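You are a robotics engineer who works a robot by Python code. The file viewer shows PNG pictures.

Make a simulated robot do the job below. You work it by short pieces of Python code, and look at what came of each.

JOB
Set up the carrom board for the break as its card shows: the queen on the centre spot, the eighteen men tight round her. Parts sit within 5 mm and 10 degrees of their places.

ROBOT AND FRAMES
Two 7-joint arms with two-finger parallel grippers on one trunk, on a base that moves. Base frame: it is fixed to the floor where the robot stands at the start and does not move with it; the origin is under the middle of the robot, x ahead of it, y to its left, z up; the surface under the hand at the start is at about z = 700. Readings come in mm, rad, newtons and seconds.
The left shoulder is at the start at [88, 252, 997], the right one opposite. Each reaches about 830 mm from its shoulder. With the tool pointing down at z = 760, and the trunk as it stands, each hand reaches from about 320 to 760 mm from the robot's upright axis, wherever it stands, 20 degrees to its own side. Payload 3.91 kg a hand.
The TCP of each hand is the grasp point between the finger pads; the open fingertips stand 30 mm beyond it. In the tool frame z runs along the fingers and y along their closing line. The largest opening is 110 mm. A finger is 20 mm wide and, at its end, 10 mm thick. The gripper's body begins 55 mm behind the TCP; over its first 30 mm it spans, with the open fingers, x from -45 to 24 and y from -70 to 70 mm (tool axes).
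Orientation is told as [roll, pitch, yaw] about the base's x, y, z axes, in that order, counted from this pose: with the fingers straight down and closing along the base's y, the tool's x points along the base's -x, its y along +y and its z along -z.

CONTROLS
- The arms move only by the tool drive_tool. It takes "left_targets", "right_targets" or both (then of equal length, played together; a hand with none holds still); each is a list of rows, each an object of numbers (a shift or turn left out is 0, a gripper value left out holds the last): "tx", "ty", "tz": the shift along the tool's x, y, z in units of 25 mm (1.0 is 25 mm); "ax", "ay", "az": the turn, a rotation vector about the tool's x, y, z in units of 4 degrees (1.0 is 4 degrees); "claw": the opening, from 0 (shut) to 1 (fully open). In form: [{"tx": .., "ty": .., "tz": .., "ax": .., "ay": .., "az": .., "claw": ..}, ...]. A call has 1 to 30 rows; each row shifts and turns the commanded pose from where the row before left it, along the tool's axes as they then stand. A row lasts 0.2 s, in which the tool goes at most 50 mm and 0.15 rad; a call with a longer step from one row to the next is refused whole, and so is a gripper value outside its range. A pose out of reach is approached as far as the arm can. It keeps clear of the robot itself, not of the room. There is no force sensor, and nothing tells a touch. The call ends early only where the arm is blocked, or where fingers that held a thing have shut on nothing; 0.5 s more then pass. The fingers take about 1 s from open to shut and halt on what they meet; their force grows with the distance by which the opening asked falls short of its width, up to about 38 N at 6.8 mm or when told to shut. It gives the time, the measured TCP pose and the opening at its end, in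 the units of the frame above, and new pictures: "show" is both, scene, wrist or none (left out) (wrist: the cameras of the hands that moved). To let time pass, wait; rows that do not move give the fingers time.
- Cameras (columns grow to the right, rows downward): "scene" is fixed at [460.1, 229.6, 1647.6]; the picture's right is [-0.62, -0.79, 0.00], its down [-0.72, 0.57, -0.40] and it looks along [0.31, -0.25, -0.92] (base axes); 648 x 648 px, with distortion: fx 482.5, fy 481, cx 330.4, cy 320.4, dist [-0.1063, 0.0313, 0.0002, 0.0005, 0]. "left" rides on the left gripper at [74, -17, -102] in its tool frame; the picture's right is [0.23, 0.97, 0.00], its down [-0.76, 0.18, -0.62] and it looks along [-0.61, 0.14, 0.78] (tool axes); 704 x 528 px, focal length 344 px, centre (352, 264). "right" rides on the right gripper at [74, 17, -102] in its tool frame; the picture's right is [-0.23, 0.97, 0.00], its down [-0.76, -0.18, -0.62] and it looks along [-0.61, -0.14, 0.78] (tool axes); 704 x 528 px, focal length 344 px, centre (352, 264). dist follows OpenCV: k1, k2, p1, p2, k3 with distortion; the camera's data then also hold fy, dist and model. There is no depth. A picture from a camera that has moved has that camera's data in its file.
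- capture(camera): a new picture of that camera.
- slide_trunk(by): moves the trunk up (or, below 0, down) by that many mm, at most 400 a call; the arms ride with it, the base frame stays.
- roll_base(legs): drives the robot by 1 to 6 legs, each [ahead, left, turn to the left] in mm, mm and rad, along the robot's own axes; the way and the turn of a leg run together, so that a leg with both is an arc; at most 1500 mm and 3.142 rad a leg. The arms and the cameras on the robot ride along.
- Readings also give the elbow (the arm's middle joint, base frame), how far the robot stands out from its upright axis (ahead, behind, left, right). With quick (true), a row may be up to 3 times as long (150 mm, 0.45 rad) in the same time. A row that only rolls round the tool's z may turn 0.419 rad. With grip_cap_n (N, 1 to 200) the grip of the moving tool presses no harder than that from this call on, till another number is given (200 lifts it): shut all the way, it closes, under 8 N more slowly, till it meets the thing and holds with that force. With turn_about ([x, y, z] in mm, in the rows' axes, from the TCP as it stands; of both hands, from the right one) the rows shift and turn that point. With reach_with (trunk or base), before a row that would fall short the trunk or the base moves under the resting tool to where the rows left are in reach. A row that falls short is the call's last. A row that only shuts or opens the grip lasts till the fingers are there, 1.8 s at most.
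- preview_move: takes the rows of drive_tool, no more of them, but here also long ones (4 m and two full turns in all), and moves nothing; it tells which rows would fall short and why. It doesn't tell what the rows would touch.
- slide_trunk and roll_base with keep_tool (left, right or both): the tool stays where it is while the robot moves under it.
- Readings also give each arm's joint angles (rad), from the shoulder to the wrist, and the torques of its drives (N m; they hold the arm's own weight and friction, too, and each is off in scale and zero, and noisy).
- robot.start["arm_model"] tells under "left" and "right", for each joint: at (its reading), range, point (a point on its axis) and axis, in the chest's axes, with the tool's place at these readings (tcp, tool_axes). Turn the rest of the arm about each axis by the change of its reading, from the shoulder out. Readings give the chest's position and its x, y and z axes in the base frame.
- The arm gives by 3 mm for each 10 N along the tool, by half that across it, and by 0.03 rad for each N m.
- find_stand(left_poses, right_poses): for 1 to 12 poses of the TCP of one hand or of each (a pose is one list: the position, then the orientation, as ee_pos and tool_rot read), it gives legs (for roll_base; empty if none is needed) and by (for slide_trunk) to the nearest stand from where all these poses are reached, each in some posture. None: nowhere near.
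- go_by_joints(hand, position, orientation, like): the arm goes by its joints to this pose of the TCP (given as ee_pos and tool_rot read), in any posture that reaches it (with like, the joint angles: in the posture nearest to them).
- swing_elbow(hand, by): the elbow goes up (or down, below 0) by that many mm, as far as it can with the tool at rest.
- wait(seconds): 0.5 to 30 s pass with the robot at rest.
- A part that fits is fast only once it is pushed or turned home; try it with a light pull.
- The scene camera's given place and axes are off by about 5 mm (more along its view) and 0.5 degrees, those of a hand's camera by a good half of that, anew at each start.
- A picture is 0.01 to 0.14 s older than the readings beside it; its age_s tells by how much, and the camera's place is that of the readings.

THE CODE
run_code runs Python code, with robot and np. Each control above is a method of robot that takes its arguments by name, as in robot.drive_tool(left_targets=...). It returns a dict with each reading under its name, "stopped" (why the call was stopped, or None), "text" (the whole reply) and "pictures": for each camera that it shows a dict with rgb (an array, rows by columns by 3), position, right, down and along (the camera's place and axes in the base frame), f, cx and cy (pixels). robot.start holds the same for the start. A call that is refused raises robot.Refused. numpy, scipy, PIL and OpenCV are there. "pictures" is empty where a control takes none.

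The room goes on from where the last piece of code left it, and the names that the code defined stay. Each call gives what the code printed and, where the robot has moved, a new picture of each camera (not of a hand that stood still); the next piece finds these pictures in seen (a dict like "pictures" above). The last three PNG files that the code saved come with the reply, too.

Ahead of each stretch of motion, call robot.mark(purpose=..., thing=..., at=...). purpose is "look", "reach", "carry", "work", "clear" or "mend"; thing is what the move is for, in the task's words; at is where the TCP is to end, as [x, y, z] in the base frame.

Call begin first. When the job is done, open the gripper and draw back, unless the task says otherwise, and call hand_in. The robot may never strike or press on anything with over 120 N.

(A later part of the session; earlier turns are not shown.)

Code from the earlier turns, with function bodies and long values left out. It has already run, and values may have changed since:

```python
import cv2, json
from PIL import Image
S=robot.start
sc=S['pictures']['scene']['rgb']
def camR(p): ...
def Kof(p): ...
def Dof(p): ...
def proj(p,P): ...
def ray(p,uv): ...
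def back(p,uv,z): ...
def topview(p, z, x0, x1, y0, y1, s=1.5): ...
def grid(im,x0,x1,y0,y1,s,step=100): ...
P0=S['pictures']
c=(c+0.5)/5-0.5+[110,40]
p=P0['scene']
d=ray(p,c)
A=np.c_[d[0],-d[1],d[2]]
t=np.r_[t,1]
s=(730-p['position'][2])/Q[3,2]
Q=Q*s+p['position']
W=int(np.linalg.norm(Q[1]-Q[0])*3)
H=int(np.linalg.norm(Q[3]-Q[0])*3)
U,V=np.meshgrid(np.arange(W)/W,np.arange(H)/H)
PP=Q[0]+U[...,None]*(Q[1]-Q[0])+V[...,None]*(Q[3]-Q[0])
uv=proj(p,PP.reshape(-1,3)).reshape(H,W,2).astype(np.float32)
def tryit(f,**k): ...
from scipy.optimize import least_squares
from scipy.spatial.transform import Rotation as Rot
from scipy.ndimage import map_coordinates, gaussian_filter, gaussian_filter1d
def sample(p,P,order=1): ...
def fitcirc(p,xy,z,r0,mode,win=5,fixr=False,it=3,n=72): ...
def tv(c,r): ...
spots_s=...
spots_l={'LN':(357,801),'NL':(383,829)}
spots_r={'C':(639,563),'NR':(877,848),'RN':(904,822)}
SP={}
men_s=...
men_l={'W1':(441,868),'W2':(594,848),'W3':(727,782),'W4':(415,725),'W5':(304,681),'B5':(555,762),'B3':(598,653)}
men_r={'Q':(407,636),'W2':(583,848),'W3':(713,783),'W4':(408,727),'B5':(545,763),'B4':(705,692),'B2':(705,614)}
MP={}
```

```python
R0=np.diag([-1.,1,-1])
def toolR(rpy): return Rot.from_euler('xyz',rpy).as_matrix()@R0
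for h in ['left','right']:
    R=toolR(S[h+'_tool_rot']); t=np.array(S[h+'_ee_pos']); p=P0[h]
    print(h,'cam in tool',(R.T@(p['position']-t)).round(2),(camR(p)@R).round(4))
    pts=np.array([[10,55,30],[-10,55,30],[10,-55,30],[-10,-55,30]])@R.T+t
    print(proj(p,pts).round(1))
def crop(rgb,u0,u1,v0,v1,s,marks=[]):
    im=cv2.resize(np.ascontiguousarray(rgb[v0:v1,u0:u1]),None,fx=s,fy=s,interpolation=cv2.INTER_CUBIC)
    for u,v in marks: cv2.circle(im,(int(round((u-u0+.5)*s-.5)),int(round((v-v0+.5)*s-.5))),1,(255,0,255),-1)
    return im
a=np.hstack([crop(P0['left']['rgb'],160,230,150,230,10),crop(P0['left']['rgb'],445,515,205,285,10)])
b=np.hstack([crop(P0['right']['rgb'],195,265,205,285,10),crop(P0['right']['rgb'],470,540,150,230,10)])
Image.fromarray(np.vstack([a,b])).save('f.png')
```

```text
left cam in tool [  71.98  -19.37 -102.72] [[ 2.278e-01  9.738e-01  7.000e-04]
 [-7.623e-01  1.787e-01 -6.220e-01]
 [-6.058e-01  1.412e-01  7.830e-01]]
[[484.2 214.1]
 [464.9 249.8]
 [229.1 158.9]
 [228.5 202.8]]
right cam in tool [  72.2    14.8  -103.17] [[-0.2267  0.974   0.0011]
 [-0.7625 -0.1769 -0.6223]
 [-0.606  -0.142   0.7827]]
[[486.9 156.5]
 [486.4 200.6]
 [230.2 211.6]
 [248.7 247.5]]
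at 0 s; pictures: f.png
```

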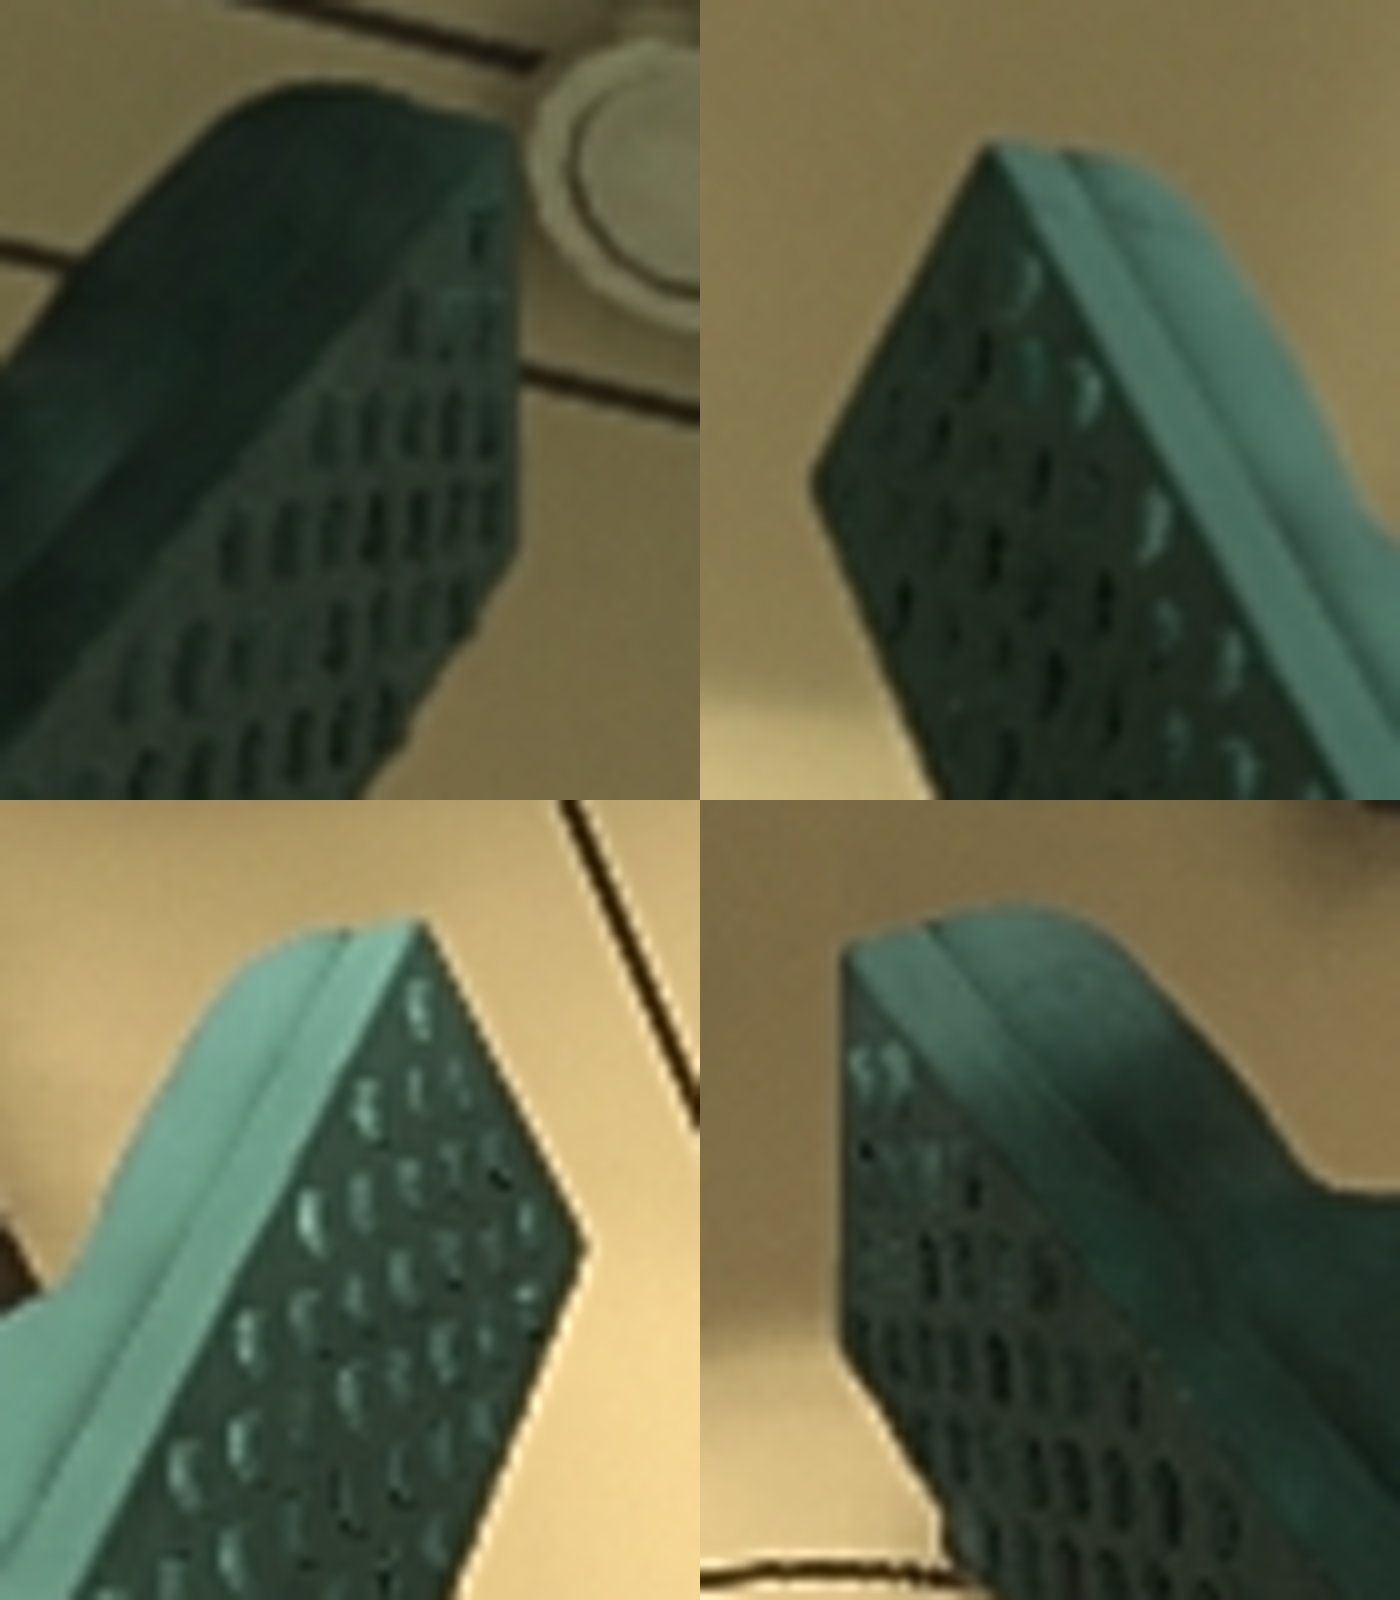

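```python
c1=robot.capture(camera='left'); print(c1['text']); print({a:b for a,b in c1['pictures']['left'].items() if a!='rgb'})
FO={'left':np.array([[474.0,218.9],[455.6,252.9],[211.2,162.3],[211.6,205.6]]),'right':np.array([[484.2,164.9],[483.4,204.0],[236.6,216.4],[253.5,249.3]])}
def adj(p,x):
    q=dict(p); Rm=camR(p)@Rot.from_rotvec(x[3:6]).as_matrix().T
    q['position']=p['position']+x[:3]; q['right'],q['down'],q['along']=Rm; return q
names=list(spots_s)+list(men_s)
init=np.array([back(P0['scene'],(SP if n in spots_s else MP)['scene',n],700)[0,:2] for n in names])
def res(x):
    cams={k:adj(P0[k],x[6*i:6*i+6]) for i,k in enumerate(['scene','left','right'])}
    z=x[18]; XY=x[22:].reshape(-1,2); r=[]
    for (k,n),uv in SP.items(): r+=list((proj(cams[k],[*XY[names.index(n)],z])[0]-uv)/0.15)
    for (k,n),uv in MP.items(): r+=list((proj(cams[k],[*XY[names.index(n)],z+(7 if n[0]=='W' else 4)])[0]-uv)/(1.0 if n[0]=='W' else 0.35))
    for h in FO:
        R=toolR(S[h+'_tool_rot']); t=np.array(S[h+'_ee_pos']); a,b,c=10+x[19],55+x[20],30+x[21]
        pts=np.array([[a,b,c],[-a,b,c],[a,-b,c],[-a,-b,c]])@R.T+t
        r+=list((proj(cams[h],pts)-FO[h]).ravel()/0.8)
    r+=list(x[0:3]/7)+list(x[3:6]/0.009)+list(x[6:9]/4)+list(x[9:12]/0.006)+list(x[12:15]/4)+list(x[15:18]/0.006)+list(x[19:22]/0.5)
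    # square board
    Cc=XY[0]; J=np.array([[0,-1],[1,0]])
    for a_,b_ in [('FL','LN'),('LN','NR'),('NR','RF'),('FR','LF'),('LF','NL'),('NL','RN')]:
        r+=list((J@(XY[names.index(a_)]-Cc)-(XY[names.index(b_)]-Cc))/0.1)
    return np.array(r)
s=least_squares(res,np.r_[np.zeros(18),700,0,0,0,init.ravel()],x_scale='jac')
x=s.x; np.set_printoptions(suppress=True,precision=3,linewidth=150)
print(x[:18].reshape(3,6),x[18:22],np.sqrt(np.mean(s.fun**2)))
cov=np.linalg.inv(s.jac.T@s.jac); print(np.sqrt(np.diag(cov))[18:24])
XY=dict(zip(names,x[22:].reshape(-1,2)))
for n in names: print(n,XY[n].round(1))
v=XY['FL']-XY['FR']; print(np.linalg.norm(v),np.degrees(np.arctan2(-v[0],v[1])))
X0=x.copy()
```

```text
taken
{'position': array([ 276.3,   93.1, 1008.7]), 'right': array([-2.268e-01,  9.740e-01,  3.000e-04]), 'down': array([0.7625, 0.1773, 0.6222]), 'along': array([ 0.6059,  0.1414, -0.7829]), 'f': 344.2, 'cx': 352.0, 'cy': 264.0, 'age_s': 0.096}
[[ 2.305 -3.958 -7.374 -0.004  0.007 -0.01 ]
 [-0.88   4.606 -4.175  0.005 -0.001  0.004]
 [-4.062  0.568  3.556 -0.002  0.001 -0.001]] [698.66   -0.465   0.031  -0.047] 0.3885135053246548
[2.54  0.151 0.44  0.493 2.341 0.782]
C [687.9 -30.7]
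FL [950.2 187.8]
LF [926.8 213.1]
FR [ 931.8 -269.6]
RF [ 906.5 -293. ]
LN [469.4 231.6]
NL [444.  208.1]
NR [ 425.7 -249.2]
RN [ 449.1 -274.6]
Q [616.9 179.2]
W1 [406.8 153.8]
W2 [424.9  19.3]
W3 [483.1 -98.7]
W4 [533.1 177.4]
W5 [572.8 276.7]
W6 [741.6  53.8]
W7 [824.   88.7]
W8 [825.8  -2.4]
W9 [981.8  71. ]
B1 [672.4  34. ]
B2 [637.3 -91.2]
B3 [599.3  15.7]
B4 [566.3 -91.2]
B5 [502.1  53.9]
B6 [ 726.5 -133.1]
B7 [764.7 171.4]
B8 [ 838.9 -111.3]
B9 [903.7 192.6]
S [777.2 256.9]
457.72897739143286 -2.3041730123594433
at 0 s; pictures: none, as the robot has not moved
```

```python
AM=S['arm_model']
def rod(a,t):
    K=np.array([[0,-a[2],a[1]],[a[2],0,-a[0]],[-a[1],a[0],0]]); return np.eye(3)+np.sin(t)*K+(1-np.cos(t))*K@K
def fk(h,q):
    m=AM[h]; R=np.eye(3); t=np.zeros(3); pts=[]
    for i in range(7):
        a=np.array(m['axis'][i]); a=a/np.linalg.norm(a); p=np.array(m['point'][i]); pts.append(R@p+t)
        Ri=rod(a,q[i]-m['at'][i]); t=R@(p-Ri@p)+t; R=R@Ri
    return R@np.array(m['tcp'])+t, R@np.array(m['tool_axes']).T, np.array(pts)
CA=np.array(S['chest axes']).T; CP=np.array(S['chest position'])
def chest(b):
    Rz=rod([0,0,1],b[2]); return Rz@CP+[b[0],b[1],0], Rz@CA
def ik(h,ch,pos,R,q0=None):
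    cp,ca=ch; rg=np.array(AM[h]['range']); mid=rg.mean(1); hw=(rg[:,1]-rg[:,0])/2
    q0=np.array(AM[h]['at']) if q0 is None else np.array(q0)
    def f(q):
        t,Rq,pts=fk(h,q)
        return np.r_[ca@t+cp-pos,200*Rot.from_matrix((ca@Rq).T@R).as_rotvec(),0.5*((q-mid)/hw)**3]
    s=least_squares(f,np.clip(q0,rg[:,0]+.01,rg[:,1]-.01),bounds=(rg[:,0],rg[:,1]),max_nfev=40)
    return s.x,np.linalg.norm(s.fun[:6]),ca@fk(h,s.x)[2][3]+cp
t,R,pts=fk('left',S['left_joint angles']); print(CA@t+CP,CA@R)
for e in [0.035,0.3,0.5,0.8,1.0,2.3,2.513]:
    q=np.array(AM['left']['at']); q[3]=e; pts=fk('left',q)[2]; print(e,np.linalg.norm(pts[5]-pts[1]))
for b in [(40,-180,0),(80,-150,0)]:
    print(b)
    for n in ['C','Q','W1','W2','W3','W4','W5','W6','B2','B6']:
        q,e,el=ik('left',chest(b),np.r_[XY[n],731],toolR([0,0,0])); print(n,q.round(2),round(e,1),el.round())
```

```text
[347.433 111.907 907.317] [[-1.     0.001 -0.001]
 [ 0.001  1.    -0.001]
 [ 0.001 -0.001 -1.   ]]
0.035 640.9314536256364
0.3 641.7740948881883
0.5 634.9655465116115
0.8 612.9154657940875
1.0 590.539242673543
2.3 317.071932714363
2.513 256.0891171029144
(40, -180, 0)
C [ 1.85  0.32 -1.17  1.12  1.15 -1.68  0.71] 0.0 [438. 149. 901.]
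Q [ 1.81  0.91 -1.23  1.51  1.34 -1.59  0.56] 0.0 [341. 318. 923.]
W1 [ 1.72  1.37 -1.34  2.36  1.33 -1.46  0.99] 0.0 [215. 392. 961.]
W2 [ 1.93  0.92 -1.56  2.32  1.32 -1.54  1.41] 0.0 [346. 317. 939.]
W3 [ 1.88  0.49 -1.46  1.98  1.3  -1.64  1.46] 0.0 [421. 203. 907.]
W4 [ 1.8   1.13 -1.31  1.88  1.38 -1.52  0.73] 0.0 [285. 361. 941.]
W5 [ 1.85  1.16 -1.33  1.57  1.44 -1.49  0.39] 0.0 [279. 366. 951.]
W6 [ 1.89  0.27 -1.01  0.74  1.02 -1.65  0.36] 0.0 [444. 137. 913.]
B2 [ 1.87  0.31 -1.29  1.33  1.23 -1.66  0.97] 0.0 [439. 145. 903.]
B6 [ 1.99 -0.13 -1.22  0.44  1.14 -1.54  0.54] 0.0 [449.   2. 942.]
(80, -150, 0)
C [ 1.91  0.37 -1.34  1.32  1.28 -1.62  0.91] 0.0 [477. 195. 913.]
Q [ 1.81  0.97 -1.27  1.73  1.35 -1.58  0.72] 0.0 [367. 360. 926.]
W1 [ 1.71  1.36 -1.38  2.51  1.28 -1.48  1.15] 0.0 [257. 421. 957.]
W2 [ 1.99  0.83 -1.66  2.43  1.29 -1.52  1.61] 0.0 [409. 327. 944.]
W3 [ 1.9   0.42 -1.51  2.06  1.3  -1.64  1.62] 0.0 [471. 209. 907.]
W4 [ 1.83  1.17 -1.38  2.06  1.37 -1.51  0.89] 0.0 [317. 396. 947.]
W5 [ 1.85  1.25 -1.37  1.79  1.43 -1.46  0.54] 0.0 [296. 408. 958.]
W6 [ 1.88  0.4  -1.2   1.07  1.2  -1.64  0.61] 0.0 [473. 206. 911.]
B2 [ 1.87  0.3  -1.34  1.48  1.25 -1.67  1.13] 0.0 [479. 173. 901.]
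B6 [ 1.93 -0.02 -1.25  0.82  1.15 -1.62  0.79] 0.0 [490.  66. 919.]
at 0 s; pictures: none, as the robot has not moved
```

```python
def pz(n,yaw=0,pitch=0,z=732): return [float(XY[n][0]),float(XY[n][1]),z,0,pitch,yaw]
for name,k in [('near L',dict(left_poses=[pz(n) for n in ['C','Q','W1','W2','W3','W4','W5','B2']])),
  ('near L noW1',dict(left_poses=[pz(n) for n in ['C','Q','W2','W3','W4','W5','B2']])),
  ('near R',dict(right_poses=[pz(n) for n in ['C','W1','W2','W3','B5','B2']])),
  ('far L 15',dict(left_poses=[pz(n) for n in ['C','B9','B8','B6','B7']]+[pz('W9',0,-0.26)])),
  ('far L 25',dict(left_poses=[pz(n) for n in ['C','B9','B8','B6','B7']]+[pz('W9',0,-0.44)])),
  ('W9 0',dict(left_poses=[pz('W9',0,0)])),
  ('W9 10',dict(left_poses=[pz('W9',0,-0.17)])),
  ('W9 20',dict(left_poses=[pz('W9',0,-0.35)])),
  ('both',dict(left_poses=[pz(n) for n in ['C','W7','W8','B7']],right_poses=[pz(n) for n in ['C','B8','W1','W2']])),
  ('both2',dict(left_poses=[pz(n) for n in ['C','W7','W8','B7','B9']],right_poses=[pz(n) for n in ['C','W1','W2']])),
  ]+[('sym%d'%x_,dict(left_poses=[[x_,220,732,0,0,0]],right_poses=[[x_,-280,732,0,0,0]])) for x_ in (800,850,900)]:
    print(name,tryit(robot.find_stand,**k).replace('\n',' '))
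```

```text
near L legs: [[75.0, -150.0, 0.0]] by: 0.0
near L noW1 legs: [[150.0, -75.0, 0.0]] by: 0.0
near R legs: [[150.0, 75.0, 0.0]] by: 0.0
far L 15 legs: [[225.0, 0.0, 0.0], [0.0, 0.0, -0.524]] by: 100.0
far L 25 legs: [[225.0, 0.0, 0.0], [0.0, 0.0, -0.524]] by: 100.0
W9 0 legs: [[225.0, 0.0, 0.0], [0.0, 0.0, -0.524]] by: 100.0
W9 10 legs: [[225.0, 0.0, 0.0], [0.0, 0.0, -0.524]] by: 100.0
W9 20 legs: [[225.0, 0.0, 0.0], [0.0, 0.0, -0.524]] by: 100.0
both legs: None by: None
both2 legs: None by: None
sym800 legs: [[225.0, 0.0, 0.0]] by: 0.0
sym850 legs: [[225.0, 0.0, 0.0]] by: 0.0
sym900 legs: [[225.0, 0.0, 0.0]] by: 0.0
at 0 s; pictures: scene
```

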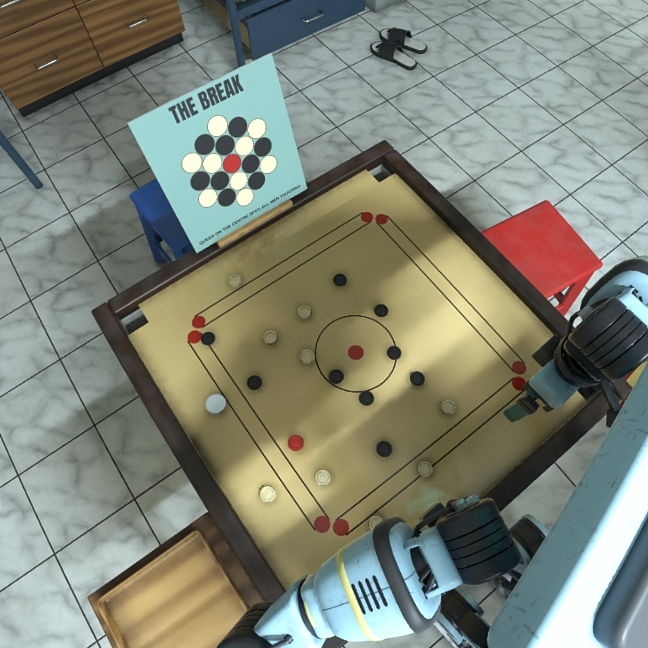

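```python
robot.mark(purpose="reach",thing="the queen",at=[398,-38,906])
r=robot.roll_base(legs=[[50,-150,0]]); print(r['text'])
LOG=[dict(r=S,p=P0['left'],tag='start',stand=0)]
pl=robot.capture(camera='left')['pictures']['left']; LOG.append(dict(r=r,p=pl,tag='standA',stand=1))
R=toolR(r['left_tool_rot']); print(R.T@(pl['position']-np.array(r['left_ee_pos'])),camR(pl)@R)
print(tryit(robot.preview_move,left_targets=[dict(tx=0,ty=0,tz=0)]))
```

```text
time_s: 2.2
left_ee_pos: [397.2, -38.0, 905.8]
left_tool_rot: [0.001, 0.0, -0.001]
left_width: 110.1
left_joint angles: [2.026, 0.49, -1.03, 2.321, 1.782, -2.007, 1.836]
left_joint torques: [12.6, 1.57, 5.99, -0.75, 0.15, 0.02, -0.09]
left_elbow: [440.3, 235.9, 958.5]
right_ee_pos: [459.5, -289.0, 974.4]
right_tool_rot: [0.0, -0.001, 0.0]
right_width: 109.9
right_joint angles: [2.244, 0.579, -1.066, 2.068, 1.88, -2.011, 1.569]
right_joint torques: [15.59, -0.41, 6.7, -3.18, -0.01, 0.03, 0.12]
right_elbow: [431.3, -563.1, 1027.9]
trunk travel left (down, up): [-256.0, 258.0]
robot x, y, heading: [49.1, -150.2, 0.004]
stands out: [469.0, 321.0, 459.0, 487.0]
chest position: [121.5, -151.2, 1008.1]
chest axes: [[0.8101, 0.0001, -0.5863], [0.0, 1.0, 0.0003], [0.5863, -0.0002, 0.8101]]
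[  72.981  -18.67  -102.719] [[ 0.227  0.974  0.   ]
 [-0.761  0.178 -0.624]
 [-0.608  0.142  0.781]]
every row is in reach
at 2 s; pictures: scene, right, left
```

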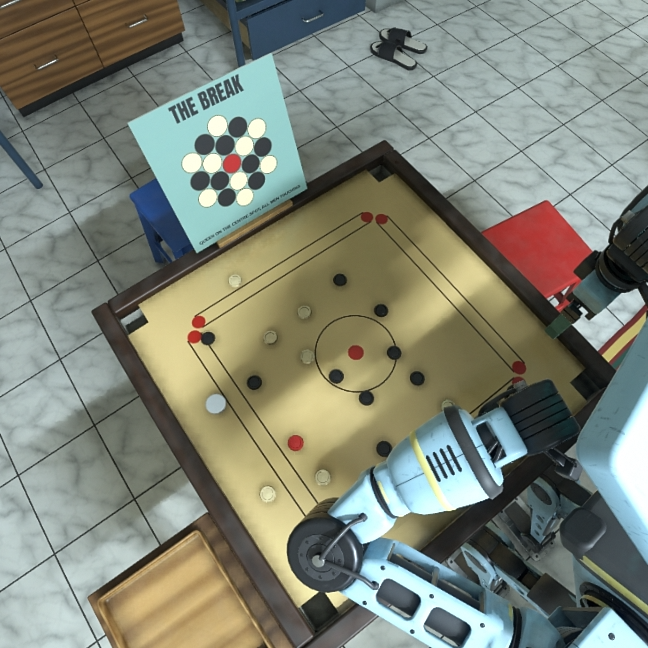

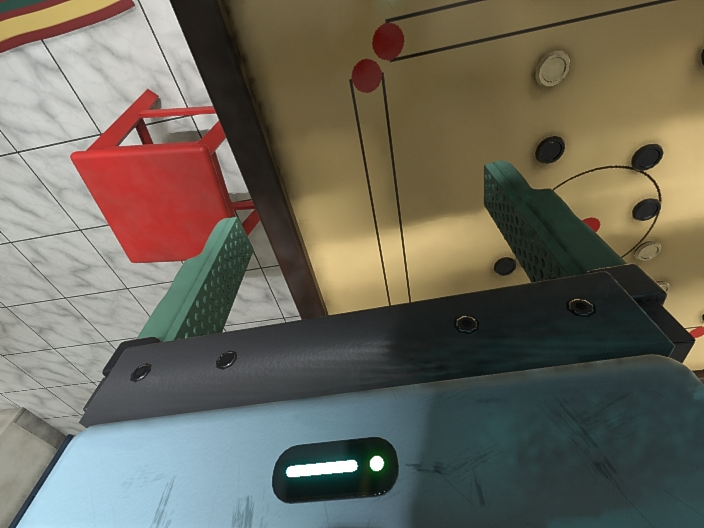

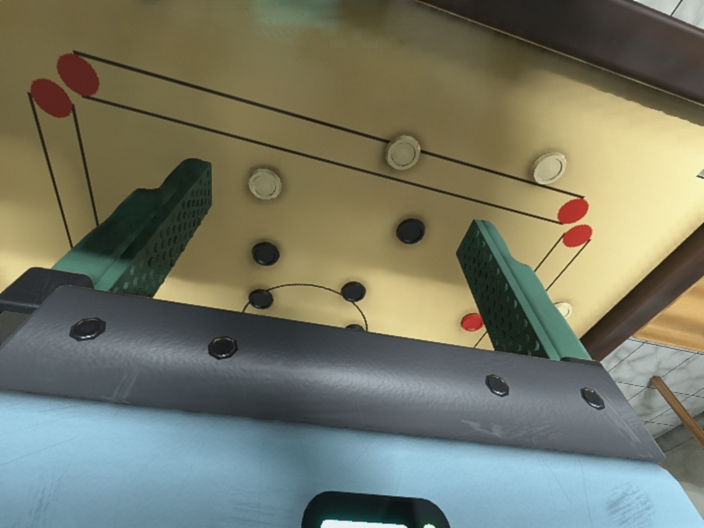

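```python
print(pl['position'],camR(pl), seen['right']['position'])
CMD=dict(p=np.array([397.5,-38.0,906.0]),R=toolR([0,0,0]),w=110.)
def Ry(yawdeg,pitchdeg=0): return toolR([0,np.radians(pitchdeg),np.radians(yawdeg)])
def ss(u): u=np.clip(u,0,1); return u*u*(3-2*u)
def trap(u,a=0.25):
    u=np.clip(u,0,1); v=1/(1-a)
    return v*u*u/(2*a) if u<a else (1-v*(1-u)**2/(2*a) if u>1-a else v*(u-a/2))
class Path:
    def __init__(s): s.P=[(CMD['p'].copy(),CMD['R'].copy(),CMD['w'])]
    @property
    def p(s): return s.P[-1][0].copy()
    @property
    def R(s): return s.P[-1][1]
    @property
    def w(s): return s.P[-1][2]
    def add(s,p=None,R=None,w=None):
        s.P.append((s.p if p is None else np.array(p,float),s.R if R is None else R,s.w if w is None else w)); return s
    def line(s,p,n,w=None,R=None,ease=True):
        p0=s.p; Ra=s.R; rv=np.zeros(3) if R is None else Rot.from_matrix(Ra.T@R).as_rotvec()
        for i in range(1,n+1):
            u=i/n; u=1-(1-u)**1.7 if ease else u
            s.add(p0+(np.array(p)-p0)*u,Ra@Rot.from_rotvec(rv*u).as_matrix(),w)
        return s
    def fly(s,p,R,w=None,bump=None,v=42,rot=0.135):
        p0=s.p; Ra=s.R; p=np.array(p,float); rv=Rot.from_matrix(Ra.T@R).as_rotvec(); D=np.linalg.norm(p-p0)
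        bump=min(22,0.12*D) if bump is None else bump
        n=int(np.ceil(max(4,D/v/0.75,np.linalg.norm(rv)/rot/0.75)))
        for i in range(1,n+1):
            u=trap(i/n); q=p0+(p-p0)*u; q[2]+=bump*np.sin(np.pi*i/n)
            s.add(q,Ra@Rot.from_rotvec(rv*u).as_matrix(),w)
        return s
    def rows(s):
        out=[]
        for (a,Ra,wa),(b,Rb,wb) in zip(s.P[:-1],s.P[1:]):
            t=Ra.T@(b-a)/25; rv=np.degrees(Rot.from_matrix(Ra.T@Rb).as_rotvec())/4
            t[abs(t)<1e-7]=0; rv[abs(rv)<1e-7]=0
            out.append(dict(zip(['tx','ty','tz','ax','ay','az','claw'],map(float,[*t,*rv,wb/110]))))
        return out
    def go(s,tag='',show='wrist',**k):
        global last,pic
        rows=s.rows(); pv=robot.preview_move(left_targets=rows)['text']
        if 'every row is in reach' not in pv: raise RuntimeError(pv)
        r=robot.drive_tool(left_targets=rows,show=show,**k); last=r
        CMD.update(p=s.p,R=s.R,w=s.w); pic=r['pictures'].get('left')
        LOG.append(dict(r=r,p=pic,tag=tag,stand=STAND,cmd=dict(CMD)))
        e=np.array(r['left_ee_pos'])-s.p; er=Rot.from_matrix(toolR(r['left_tool_rot'])@s.R.T).as_rotvec()
        print(f"[{len(LOG)-1}] {tag} t={r['time_s']} pos={r['left_ee_pos']} err={e.round(1)} rerr={er.round(3)} w={r['left_width']} q={np.round(r['left_joint angles'],2)} stop={r['stopped']}")
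        if r['stopped']: print(r['text']); raise RuntimeError('stopped')
        return r
STAND=1
robot.mark(purpose="reach",thing="the queen",at=[float(XY['Q'][0]),float(XY['Q'][1]),732.])
r=Path().fly([*XY['Q'],762],Ry(-32.3),w=46,bump=25).go('hoverQ'); print(r['text'])
R=toolR(r['left_tool_rot']); print(R.T@(pic['position']-np.array(r['left_ee_pos'])),camR(pic)@R)
```

```text
[ 324.2  -56.7 1008.5] [[-0.227  0.974  0.001]
 [ 0.761  0.176  0.624]
 [ 0.608  0.142 -0.781]] [ 386.3 -272.6 1077.2]
[2] hoverQ t=4.8 pos=[616.1, 179.9, 761.4] err=[-0.8  0.7 -0.6] rerr=[-0.002 -0.002  0.002] w=45.3 q=[ 1.96  0.92 -1.38  1.62  1.43 -1.58  0.11] stop=None
time_s: 4.8
left_ee_pos: [616.1, 179.9, 761.4]
left_tool_rot: [-0.001, -0.003, -0.562]
left_width: 45.3
left_joint angles: [1.962, 0.925, -1.375, 1.616, 1.431, -1.581, 0.113]
left_joint torques: [15.43, 3.99, 7.97, 1.99, 0.08, 0.05, -0.07]
left_elbow: [358.1, 349.9, 950.3]
right_ee_pos: [459.4, -289.0, 974.6]
right_tool_rot: [0.0, -0.001, 0.0]
right_width: 109.9
right_joint angles: [2.243, 0.579, -1.068, 2.068, 1.878, -2.009, 1.567]
right_joint torques: [15.42, -0.13, 6.92, -3.07, -0.02, 0.1, 0.15]
right_elbow: [431.3, -563.1, 1027.9]
left joints allow a turn about the tool's z of: [3.142, -2.793]
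trunk travel left (down, up): [-256.0, 258.0]
robot x, y, heading: [49.2, -150.5, 0.004]
stands out: [617.0, 321.0, 572.0, 487.0]
chest position: [121.2, -151.2, 1008.6]
chest axes: [[0.8105, 0.0, -0.5857], [0.0, 1.0, 0.0], [0.5857, 0.0, 0.8105]]
[  72.379  -18.105 -102.7  ] [[ 0.225  0.974 -0.002]
 [-0.763  0.175 -0.622]
 [-0.606  0.142  0.783]]
at 5 s; pictures: scene, left
```

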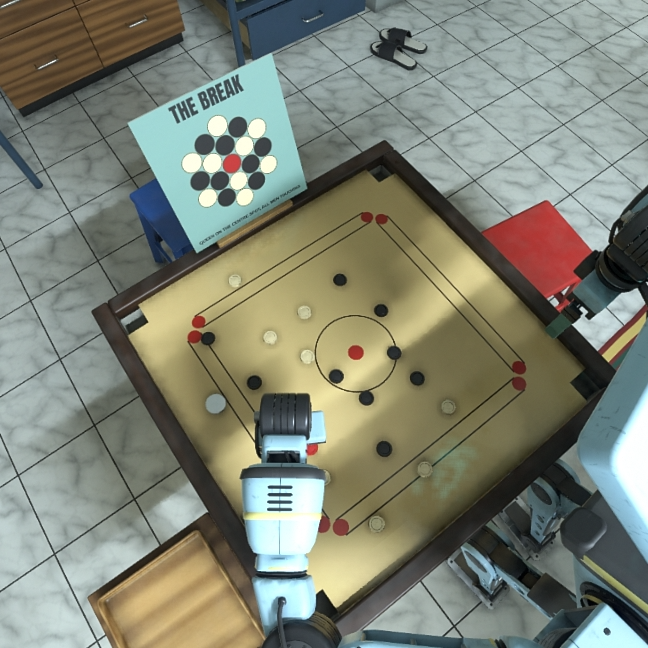

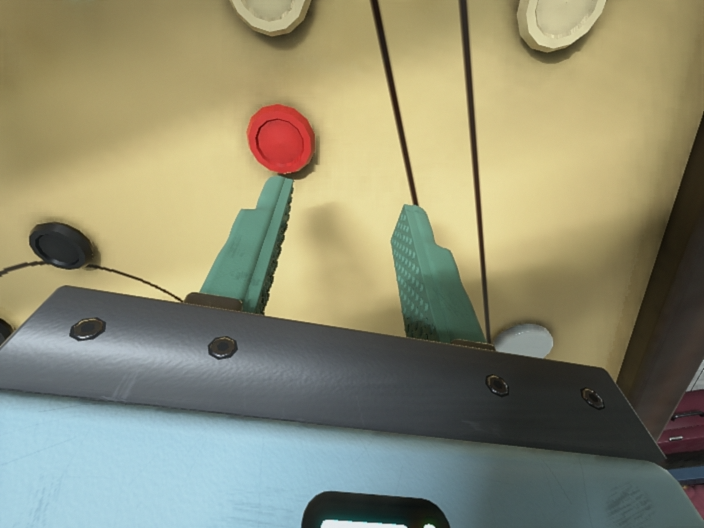

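```python
# hand-eye correction, expressed in the camera's own axes
def corr_from(p,q):
    return camR(p)@(q['position']-p['position']), camR(q)@camR(p).T
HE=corr_from(P0['left'],adj(P0['left'],X0[6:12]))
def cal(p,he=None):
    dt,dR=HE if he is None else he
    q=dict(p); q['position']=p['position']+camR(p).T@dt; q['right'],q['down'],q['along']=dR@camR(p); return q
def scal(p): return adj(p,X0[:6])
pc=cal(pic)
box=(480,820,-40,400)
im=grid(topview(pc,704,*box,3),*box,3,50)
for n in men_s: cv2.circle(im,(int((box[3]-XY[n][1])*3),int((box[1]-XY[n][0])*3)),45,(255,0,255),1)
Image.fromarray(im).save('t.png')
box=(300,1080,-420,360)
im=grid(topview(scal(seen['scene']),703,*box,1.5),*box,1.5)
for n in men_s: cv2.circle(im,(int((box[3]-XY[n][1])*1.5+.5),int((box[1]-XY[n][0])*1.5+.5)),26,(255,0,255),1)
Image.fromarray(im).save('s.png')
Image.fromarray(crop(pic['rgb'],220,460,90,270,6)).save('c.png')
```

```text
at 5 s; pictures: t.png, s.png, c.png
```

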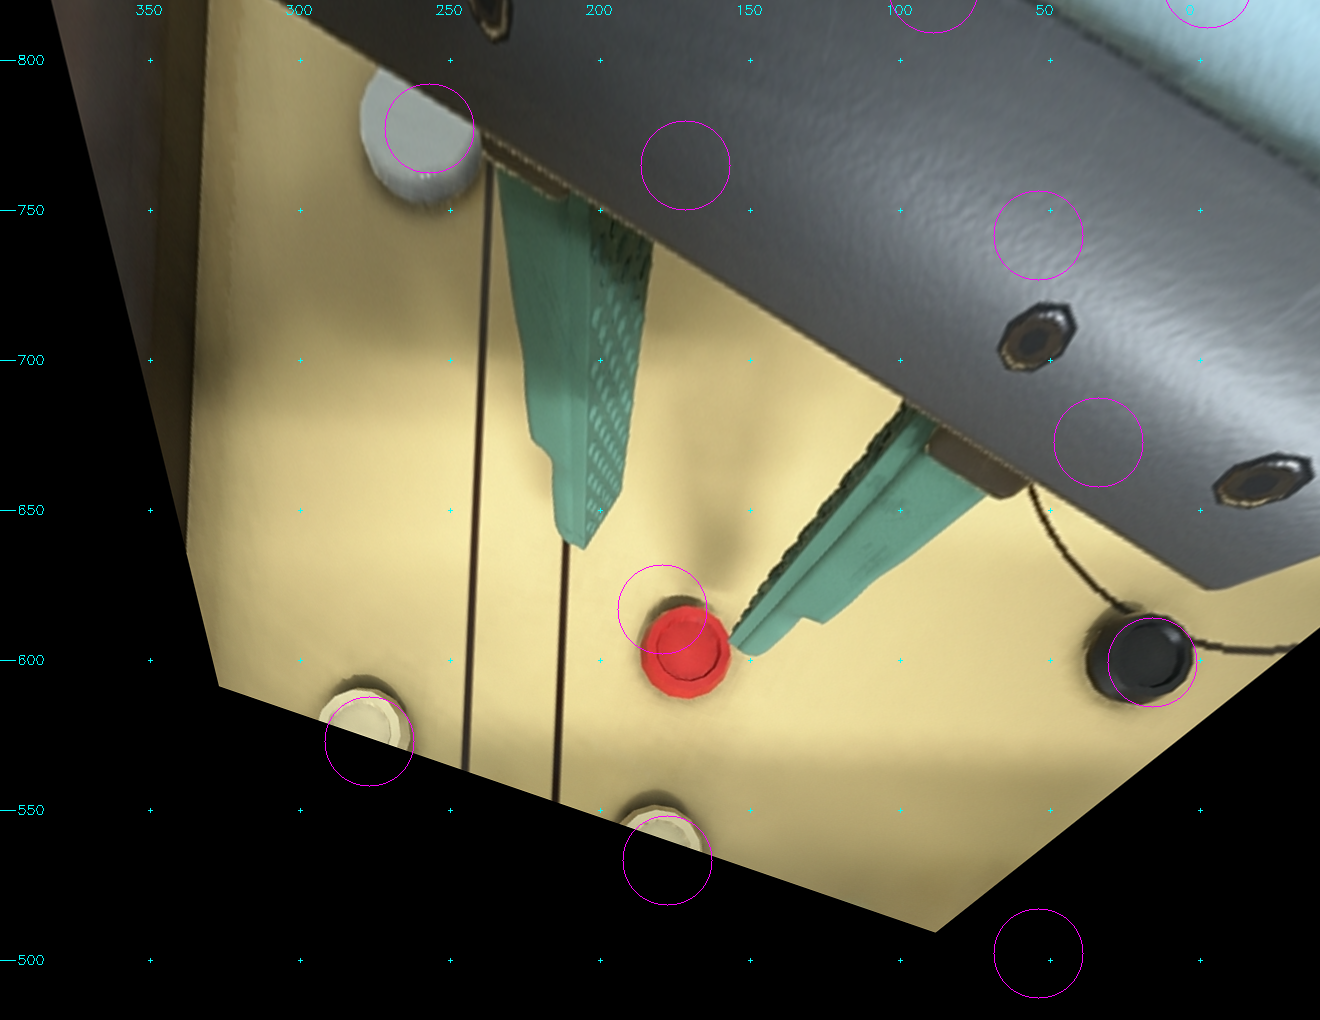

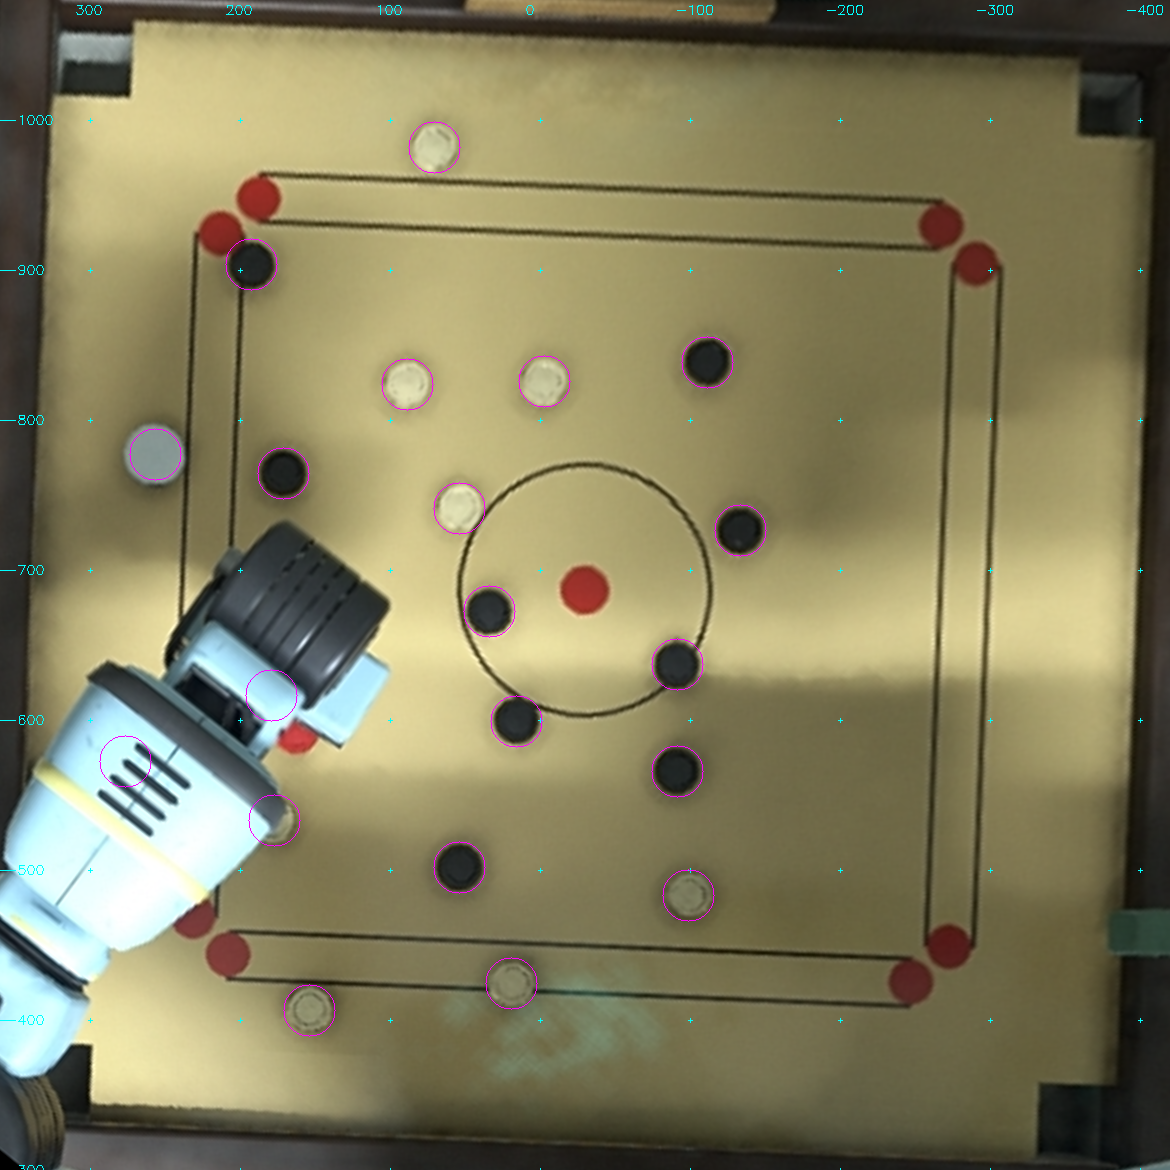

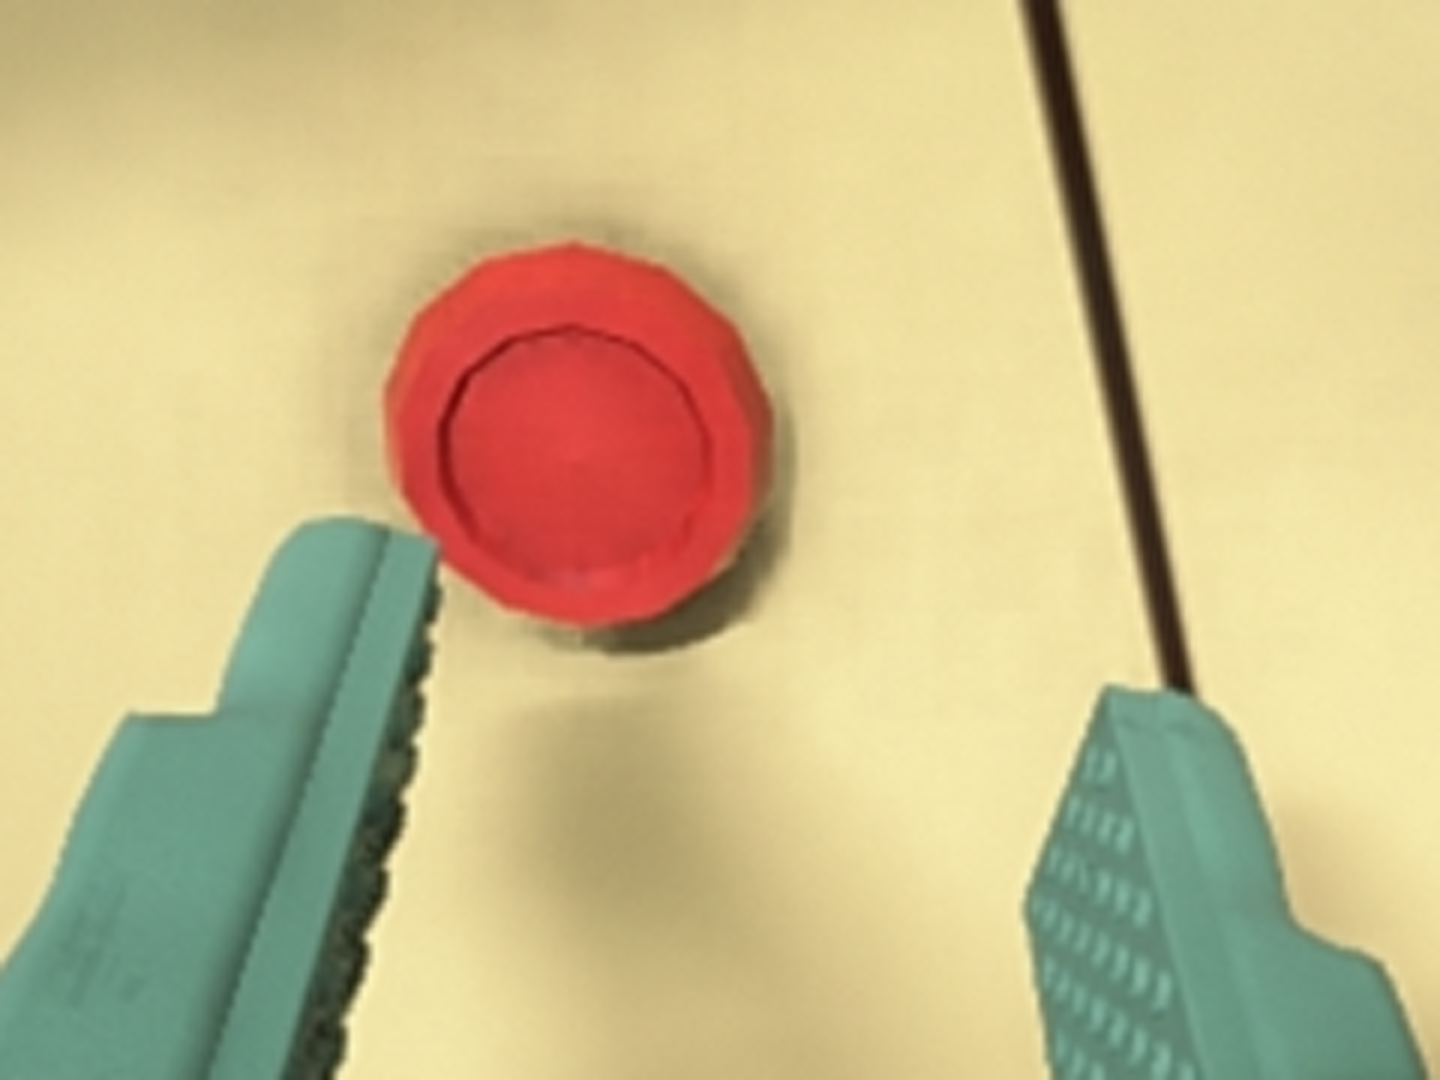

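```python
import time
for i in range(3):
    c=robot.capture(camera='left'); p1=c['pictures']['left']; ps=robot.capture(camera='scene')['pictures']['scene']
    rgb=p1['rgb'].astype(int); m=(rgb[...,0]-rgb[...,1]>90); m[300:]=0
    vv,uu=np.nonzero(m); print(c.get('time_s'),p1['age_s'],uu.mean(),vv.mean(),back(cal(p1),[uu.mean(),vv.mean()],704))
    time.sleep(0.5)
rgb=seen['left']['rgb'].astype(int); m=(rgb[...,0]-rgb[...,1]>90); m[300:]=0
vv,uu=np.nonzero(m); print(uu.mean(),vv.mean())
Image.fromarray(p1['rgb']).save('l.png')
Image.fromarray(np.hstack([crop(ps['rgb'],270,350,410,490,8),crop(seen['scene']['rgb'],270,350,410,490,8)])).save('s.png')
```

```text
None 0.102 226.51446280991735 102.00671487603306 [[565.339 146.207 704.   ]]
None 0.102 226.58365961889845 102.10232315322371 [[565.381 146.214 704.   ]]
None 0.102 226.4169825625474 101.73641647712914 [[565.234 146.226 704.   ]]
279.65161666181183 138.12321584619866
at 5 s; pictures: l.png, s.png
```

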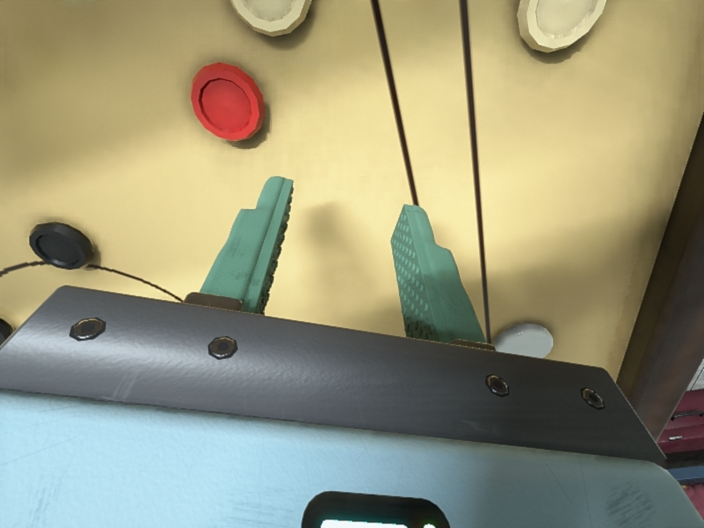

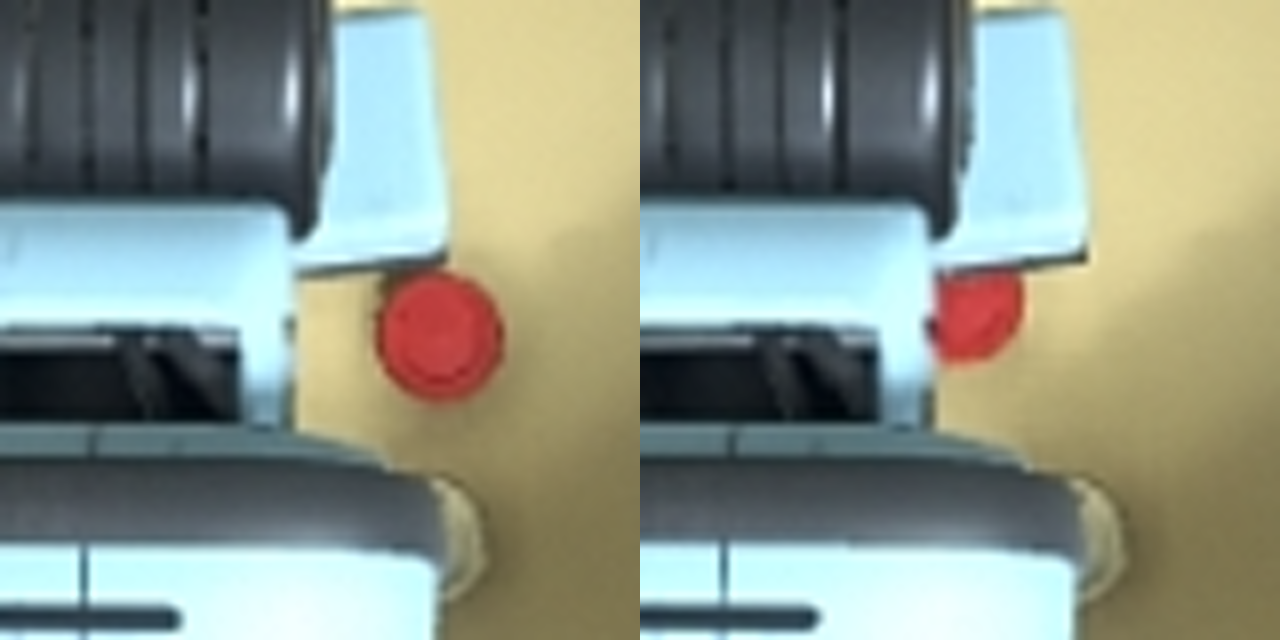

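```python
LOG[2]['p']=p1; pic=p1
def occl(p):
    """mask of gripper parts in a hand picture"""
    if 'occ' in p: return p['occ']
    rgb=p['rgb'].astype(int)
    if rgb.shape[0]==648: m=(rgb[...,2]>rgb[...,0]+25)
    else:
        m=(rgb[...,1]>rgb[...,0]*1.15+6)
        m=cv2.morphologyEx(m.astype(np.uint8),cv2.MORPH_OPEN,np.ones((3,3),np.uint8))
        cv2.fillPoly(m,[np.array([[0,318],[58,282],[182,296],[184,290],[245,298],[245,304],[445,331],[500,338],[500,347],[602,358],[704,470],[704,528],[0,528]])],1)
    p['occ']=cv2.dilate(m.astype(np.uint8),np.ones((7,7),np.uint8))>0; return p['occ']
def edge_search(p,uv,nrm,win,mode,sig=0.8):
    """returns offsets along the normals, their strength, and validity"""
    im=p['rgb'].astype(float); H,W=im.shape[:2]; ts=np.arange(-win-3,win+3.01,0.1)
    Q=uv[:,None,:]+nrm[:,None,:]*ts[None,:,None]
    v=np.stack([map_coordinates(im[...,c],[Q[...,1],Q[...,0]],order=1,mode='nearest') for c in range(3)],-1)
    G=lambda a,o,s_=sig: gaussian_filter1d(a,s_*10,axis=1,order=o,mode='nearest')*10**o
    if mode=='line': g=G(v[...,1],0,4*sig)-G(v[...,1],0)
    elif mode=='dark': g=G(np.log(v[...,1]+15),1)*60
    elif mode=='red': g=-G(v[...,0]-v[...,1],1)
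    elif mode=='white': g=-G(v[...,2],1)
    g[:,abs(ts)>win]=-1e9; k=g.argmax(1); t=ts[k]; st=g.max(1); q=uv+nrm*t[:,None]
    ok=(abs(t)<win-0.2)
    for z in (q,uv):
        ok&=(z[:,0]>3)&(z[:,0]<W-4)&(z[:,1]>3)&(z[:,1]<H-4)
        ok&=~occl(p)[np.clip(z[:,1].round().astype(int),0,H-1),np.clip(z[:,0].round().astype(int),0,W-1)]
    return q,st,ok
# board model: B=[cx,cy,z,yaw, rcirc, l_in, l_out, sa, sb, rspot, rC]
BM=np.array([*XY['C'],699,np.radians(-2.3),83.8,238.2,269.0,253.4,228.9,14.7,16.1])
def mkfeat():
    F=[]
    for a in np.arange(0,360,2): F.append((0,0,np.radians(a)))
    for k in range(4):
        for t in np.arange(-208,209,4.): F+= [(1,k,t),(2,k,t)]
        for a in np.arange(0,360,15): F+=[(3,k,np.radians(a)),(4,k,np.radians(a))]
    for a in np.arange(0,360,10): F.append((5,0,np.radians(a)))
    return np.array(F)
FE=mkfeat()
def featpts(F,B):
    ty,k,t=F.T; c,s=np.cos(t),np.sin(t); P=np.zeros((len(F),2)); N=np.c_[c,s]
    for T,rr,cx,cy in [(0,B[4],0,0),(3,B[9],B[7],B[8]),(4,B[9],B[7],-B[8]),(5,B[10],0,0)]:
        m=ty==T; P[m]=N[m]*rr+[cx,cy]
    for T in (1,2):
        m=ty==T; P[m]=np.c_[np.full(m.sum(),B[4+T]),t[m]]; N[m]=[1,0]
    a=k*np.pi/2+B[3]; c,s=np.cos(a),np.sin(a); z=np.zeros(len(F))
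    rot=lambda V: np.c_[c*V[:,0]-s*V[:,1],s*V[:,0]+c*V[:,1],z]
    return rot(P)+B[:3],rot(N)
def imnormals(p,P,N):
    uv=proj(p,P); T=np.c_[-N[:,1],N[:,0],0*N[:,0]]; t=proj(p,P+0.1*T)-uv; n=np.c_[t[:,1],-t[:,0]]; n/=np.linalg.norm(n,axis=1)[:,None]+1e-12
    d=((proj(p,P+0.1*N)-uv)*n).sum(1)*10
    return uv,n*np.sign(d)[:,None],abs(d)
POS={n:XY[n].copy() for n in men_s}
def board_obs(p,B,win=5,skip=()):
    P,N=featpts(FE,B); uv,n,scl=imnormals(p,P,N); H,W=p['rgb'].shape[:2]
    vis=(uv[:,0]>3)&(uv[:,0]<W-4)&(uv[:,1]>3)&(uv[:,1]<H-4)
    Pz=P+(p['position']-P)*(4/(p['position'][2]-B[2]))
    for nm,xy in POS.items():
        if nm not in skip: vis&=np.linalg.norm(Pz[:,:2]-xy,axis=1)>(27 if nm=='S' else 21)
    out=[]
    for m,mode,sig in [(vis&(FE[:,0]<=2)&(scl<1.6),'line',1.0),(vis&(FE[:,0]<=2)&(scl>=1.6),'line',2.2),(vis&(FE[:,0]>2),'red',0.8)]:
        if m.sum()==0: continue
        q,st,ok=edge_search(p,uv[m],n[m],win,mode,sig); ok&=st>7
        out.append(np.c_[FE[m],q,n[m]][ok])
    return np.vstack(out) if out else np.zeros((0,7))
def board_res(p,B,O): return ((proj(p,featpts(O[:,:3],B)[0])-O[:,3:5])*O[:,5:7]).sum(1)
def robust(r,c): return np.sign(r)*c*np.sqrt(np.log1p((r/c)**2))
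def localize(p,B=None,wins=(10,4,3),st=3,sr=0.005,skip=()):
    B=BM if B is None else B; occl(p); x=np.zeros(6)
    for w in wins:
        O=board_obs(adj(p,x),B,w,skip)
        if len(O)==0: break
        x=least_squares(lambda x: np.r_[robust(board_res(adj(p,x),B,O),max(.5,w/5))/1.0,x[:3]/st,x[3:]/sr],x,x_scale=[1,1,1,.005,.005,.005]).x
    return adj(p,x),x,O
IM=[scal(P0['scene']),scal(ps)]+[cal(LOG[i]['p']) for i in range(3)]
OB=[]
for p in IM:
    q,x,O=localize(p); OB.append(O); print(x,len(O),np.median(abs(board_res(q,BM,O))))
```

```text
[ 0.135 -0.015 -0.277 -0.    -0.     0.   ] 1173 0.19933075822736862
[ 0.171 -0.176 -0.212 -0.     0.     0.   ] 1069 0.19683762210802258
[ 3.784  0.832 -4.558  0.003  0.002  0.003] 249 0.186016384584574
[ 1.577 -2.265  0.764  0.002  0.004  0.003] 409 0.34220687565034985
[-1.304 -0.167 -1.608 -0.01  -0.003 -0.001] 93 0.2290181764434921
at 5 s; pictures: none, as the robot has not moved
```

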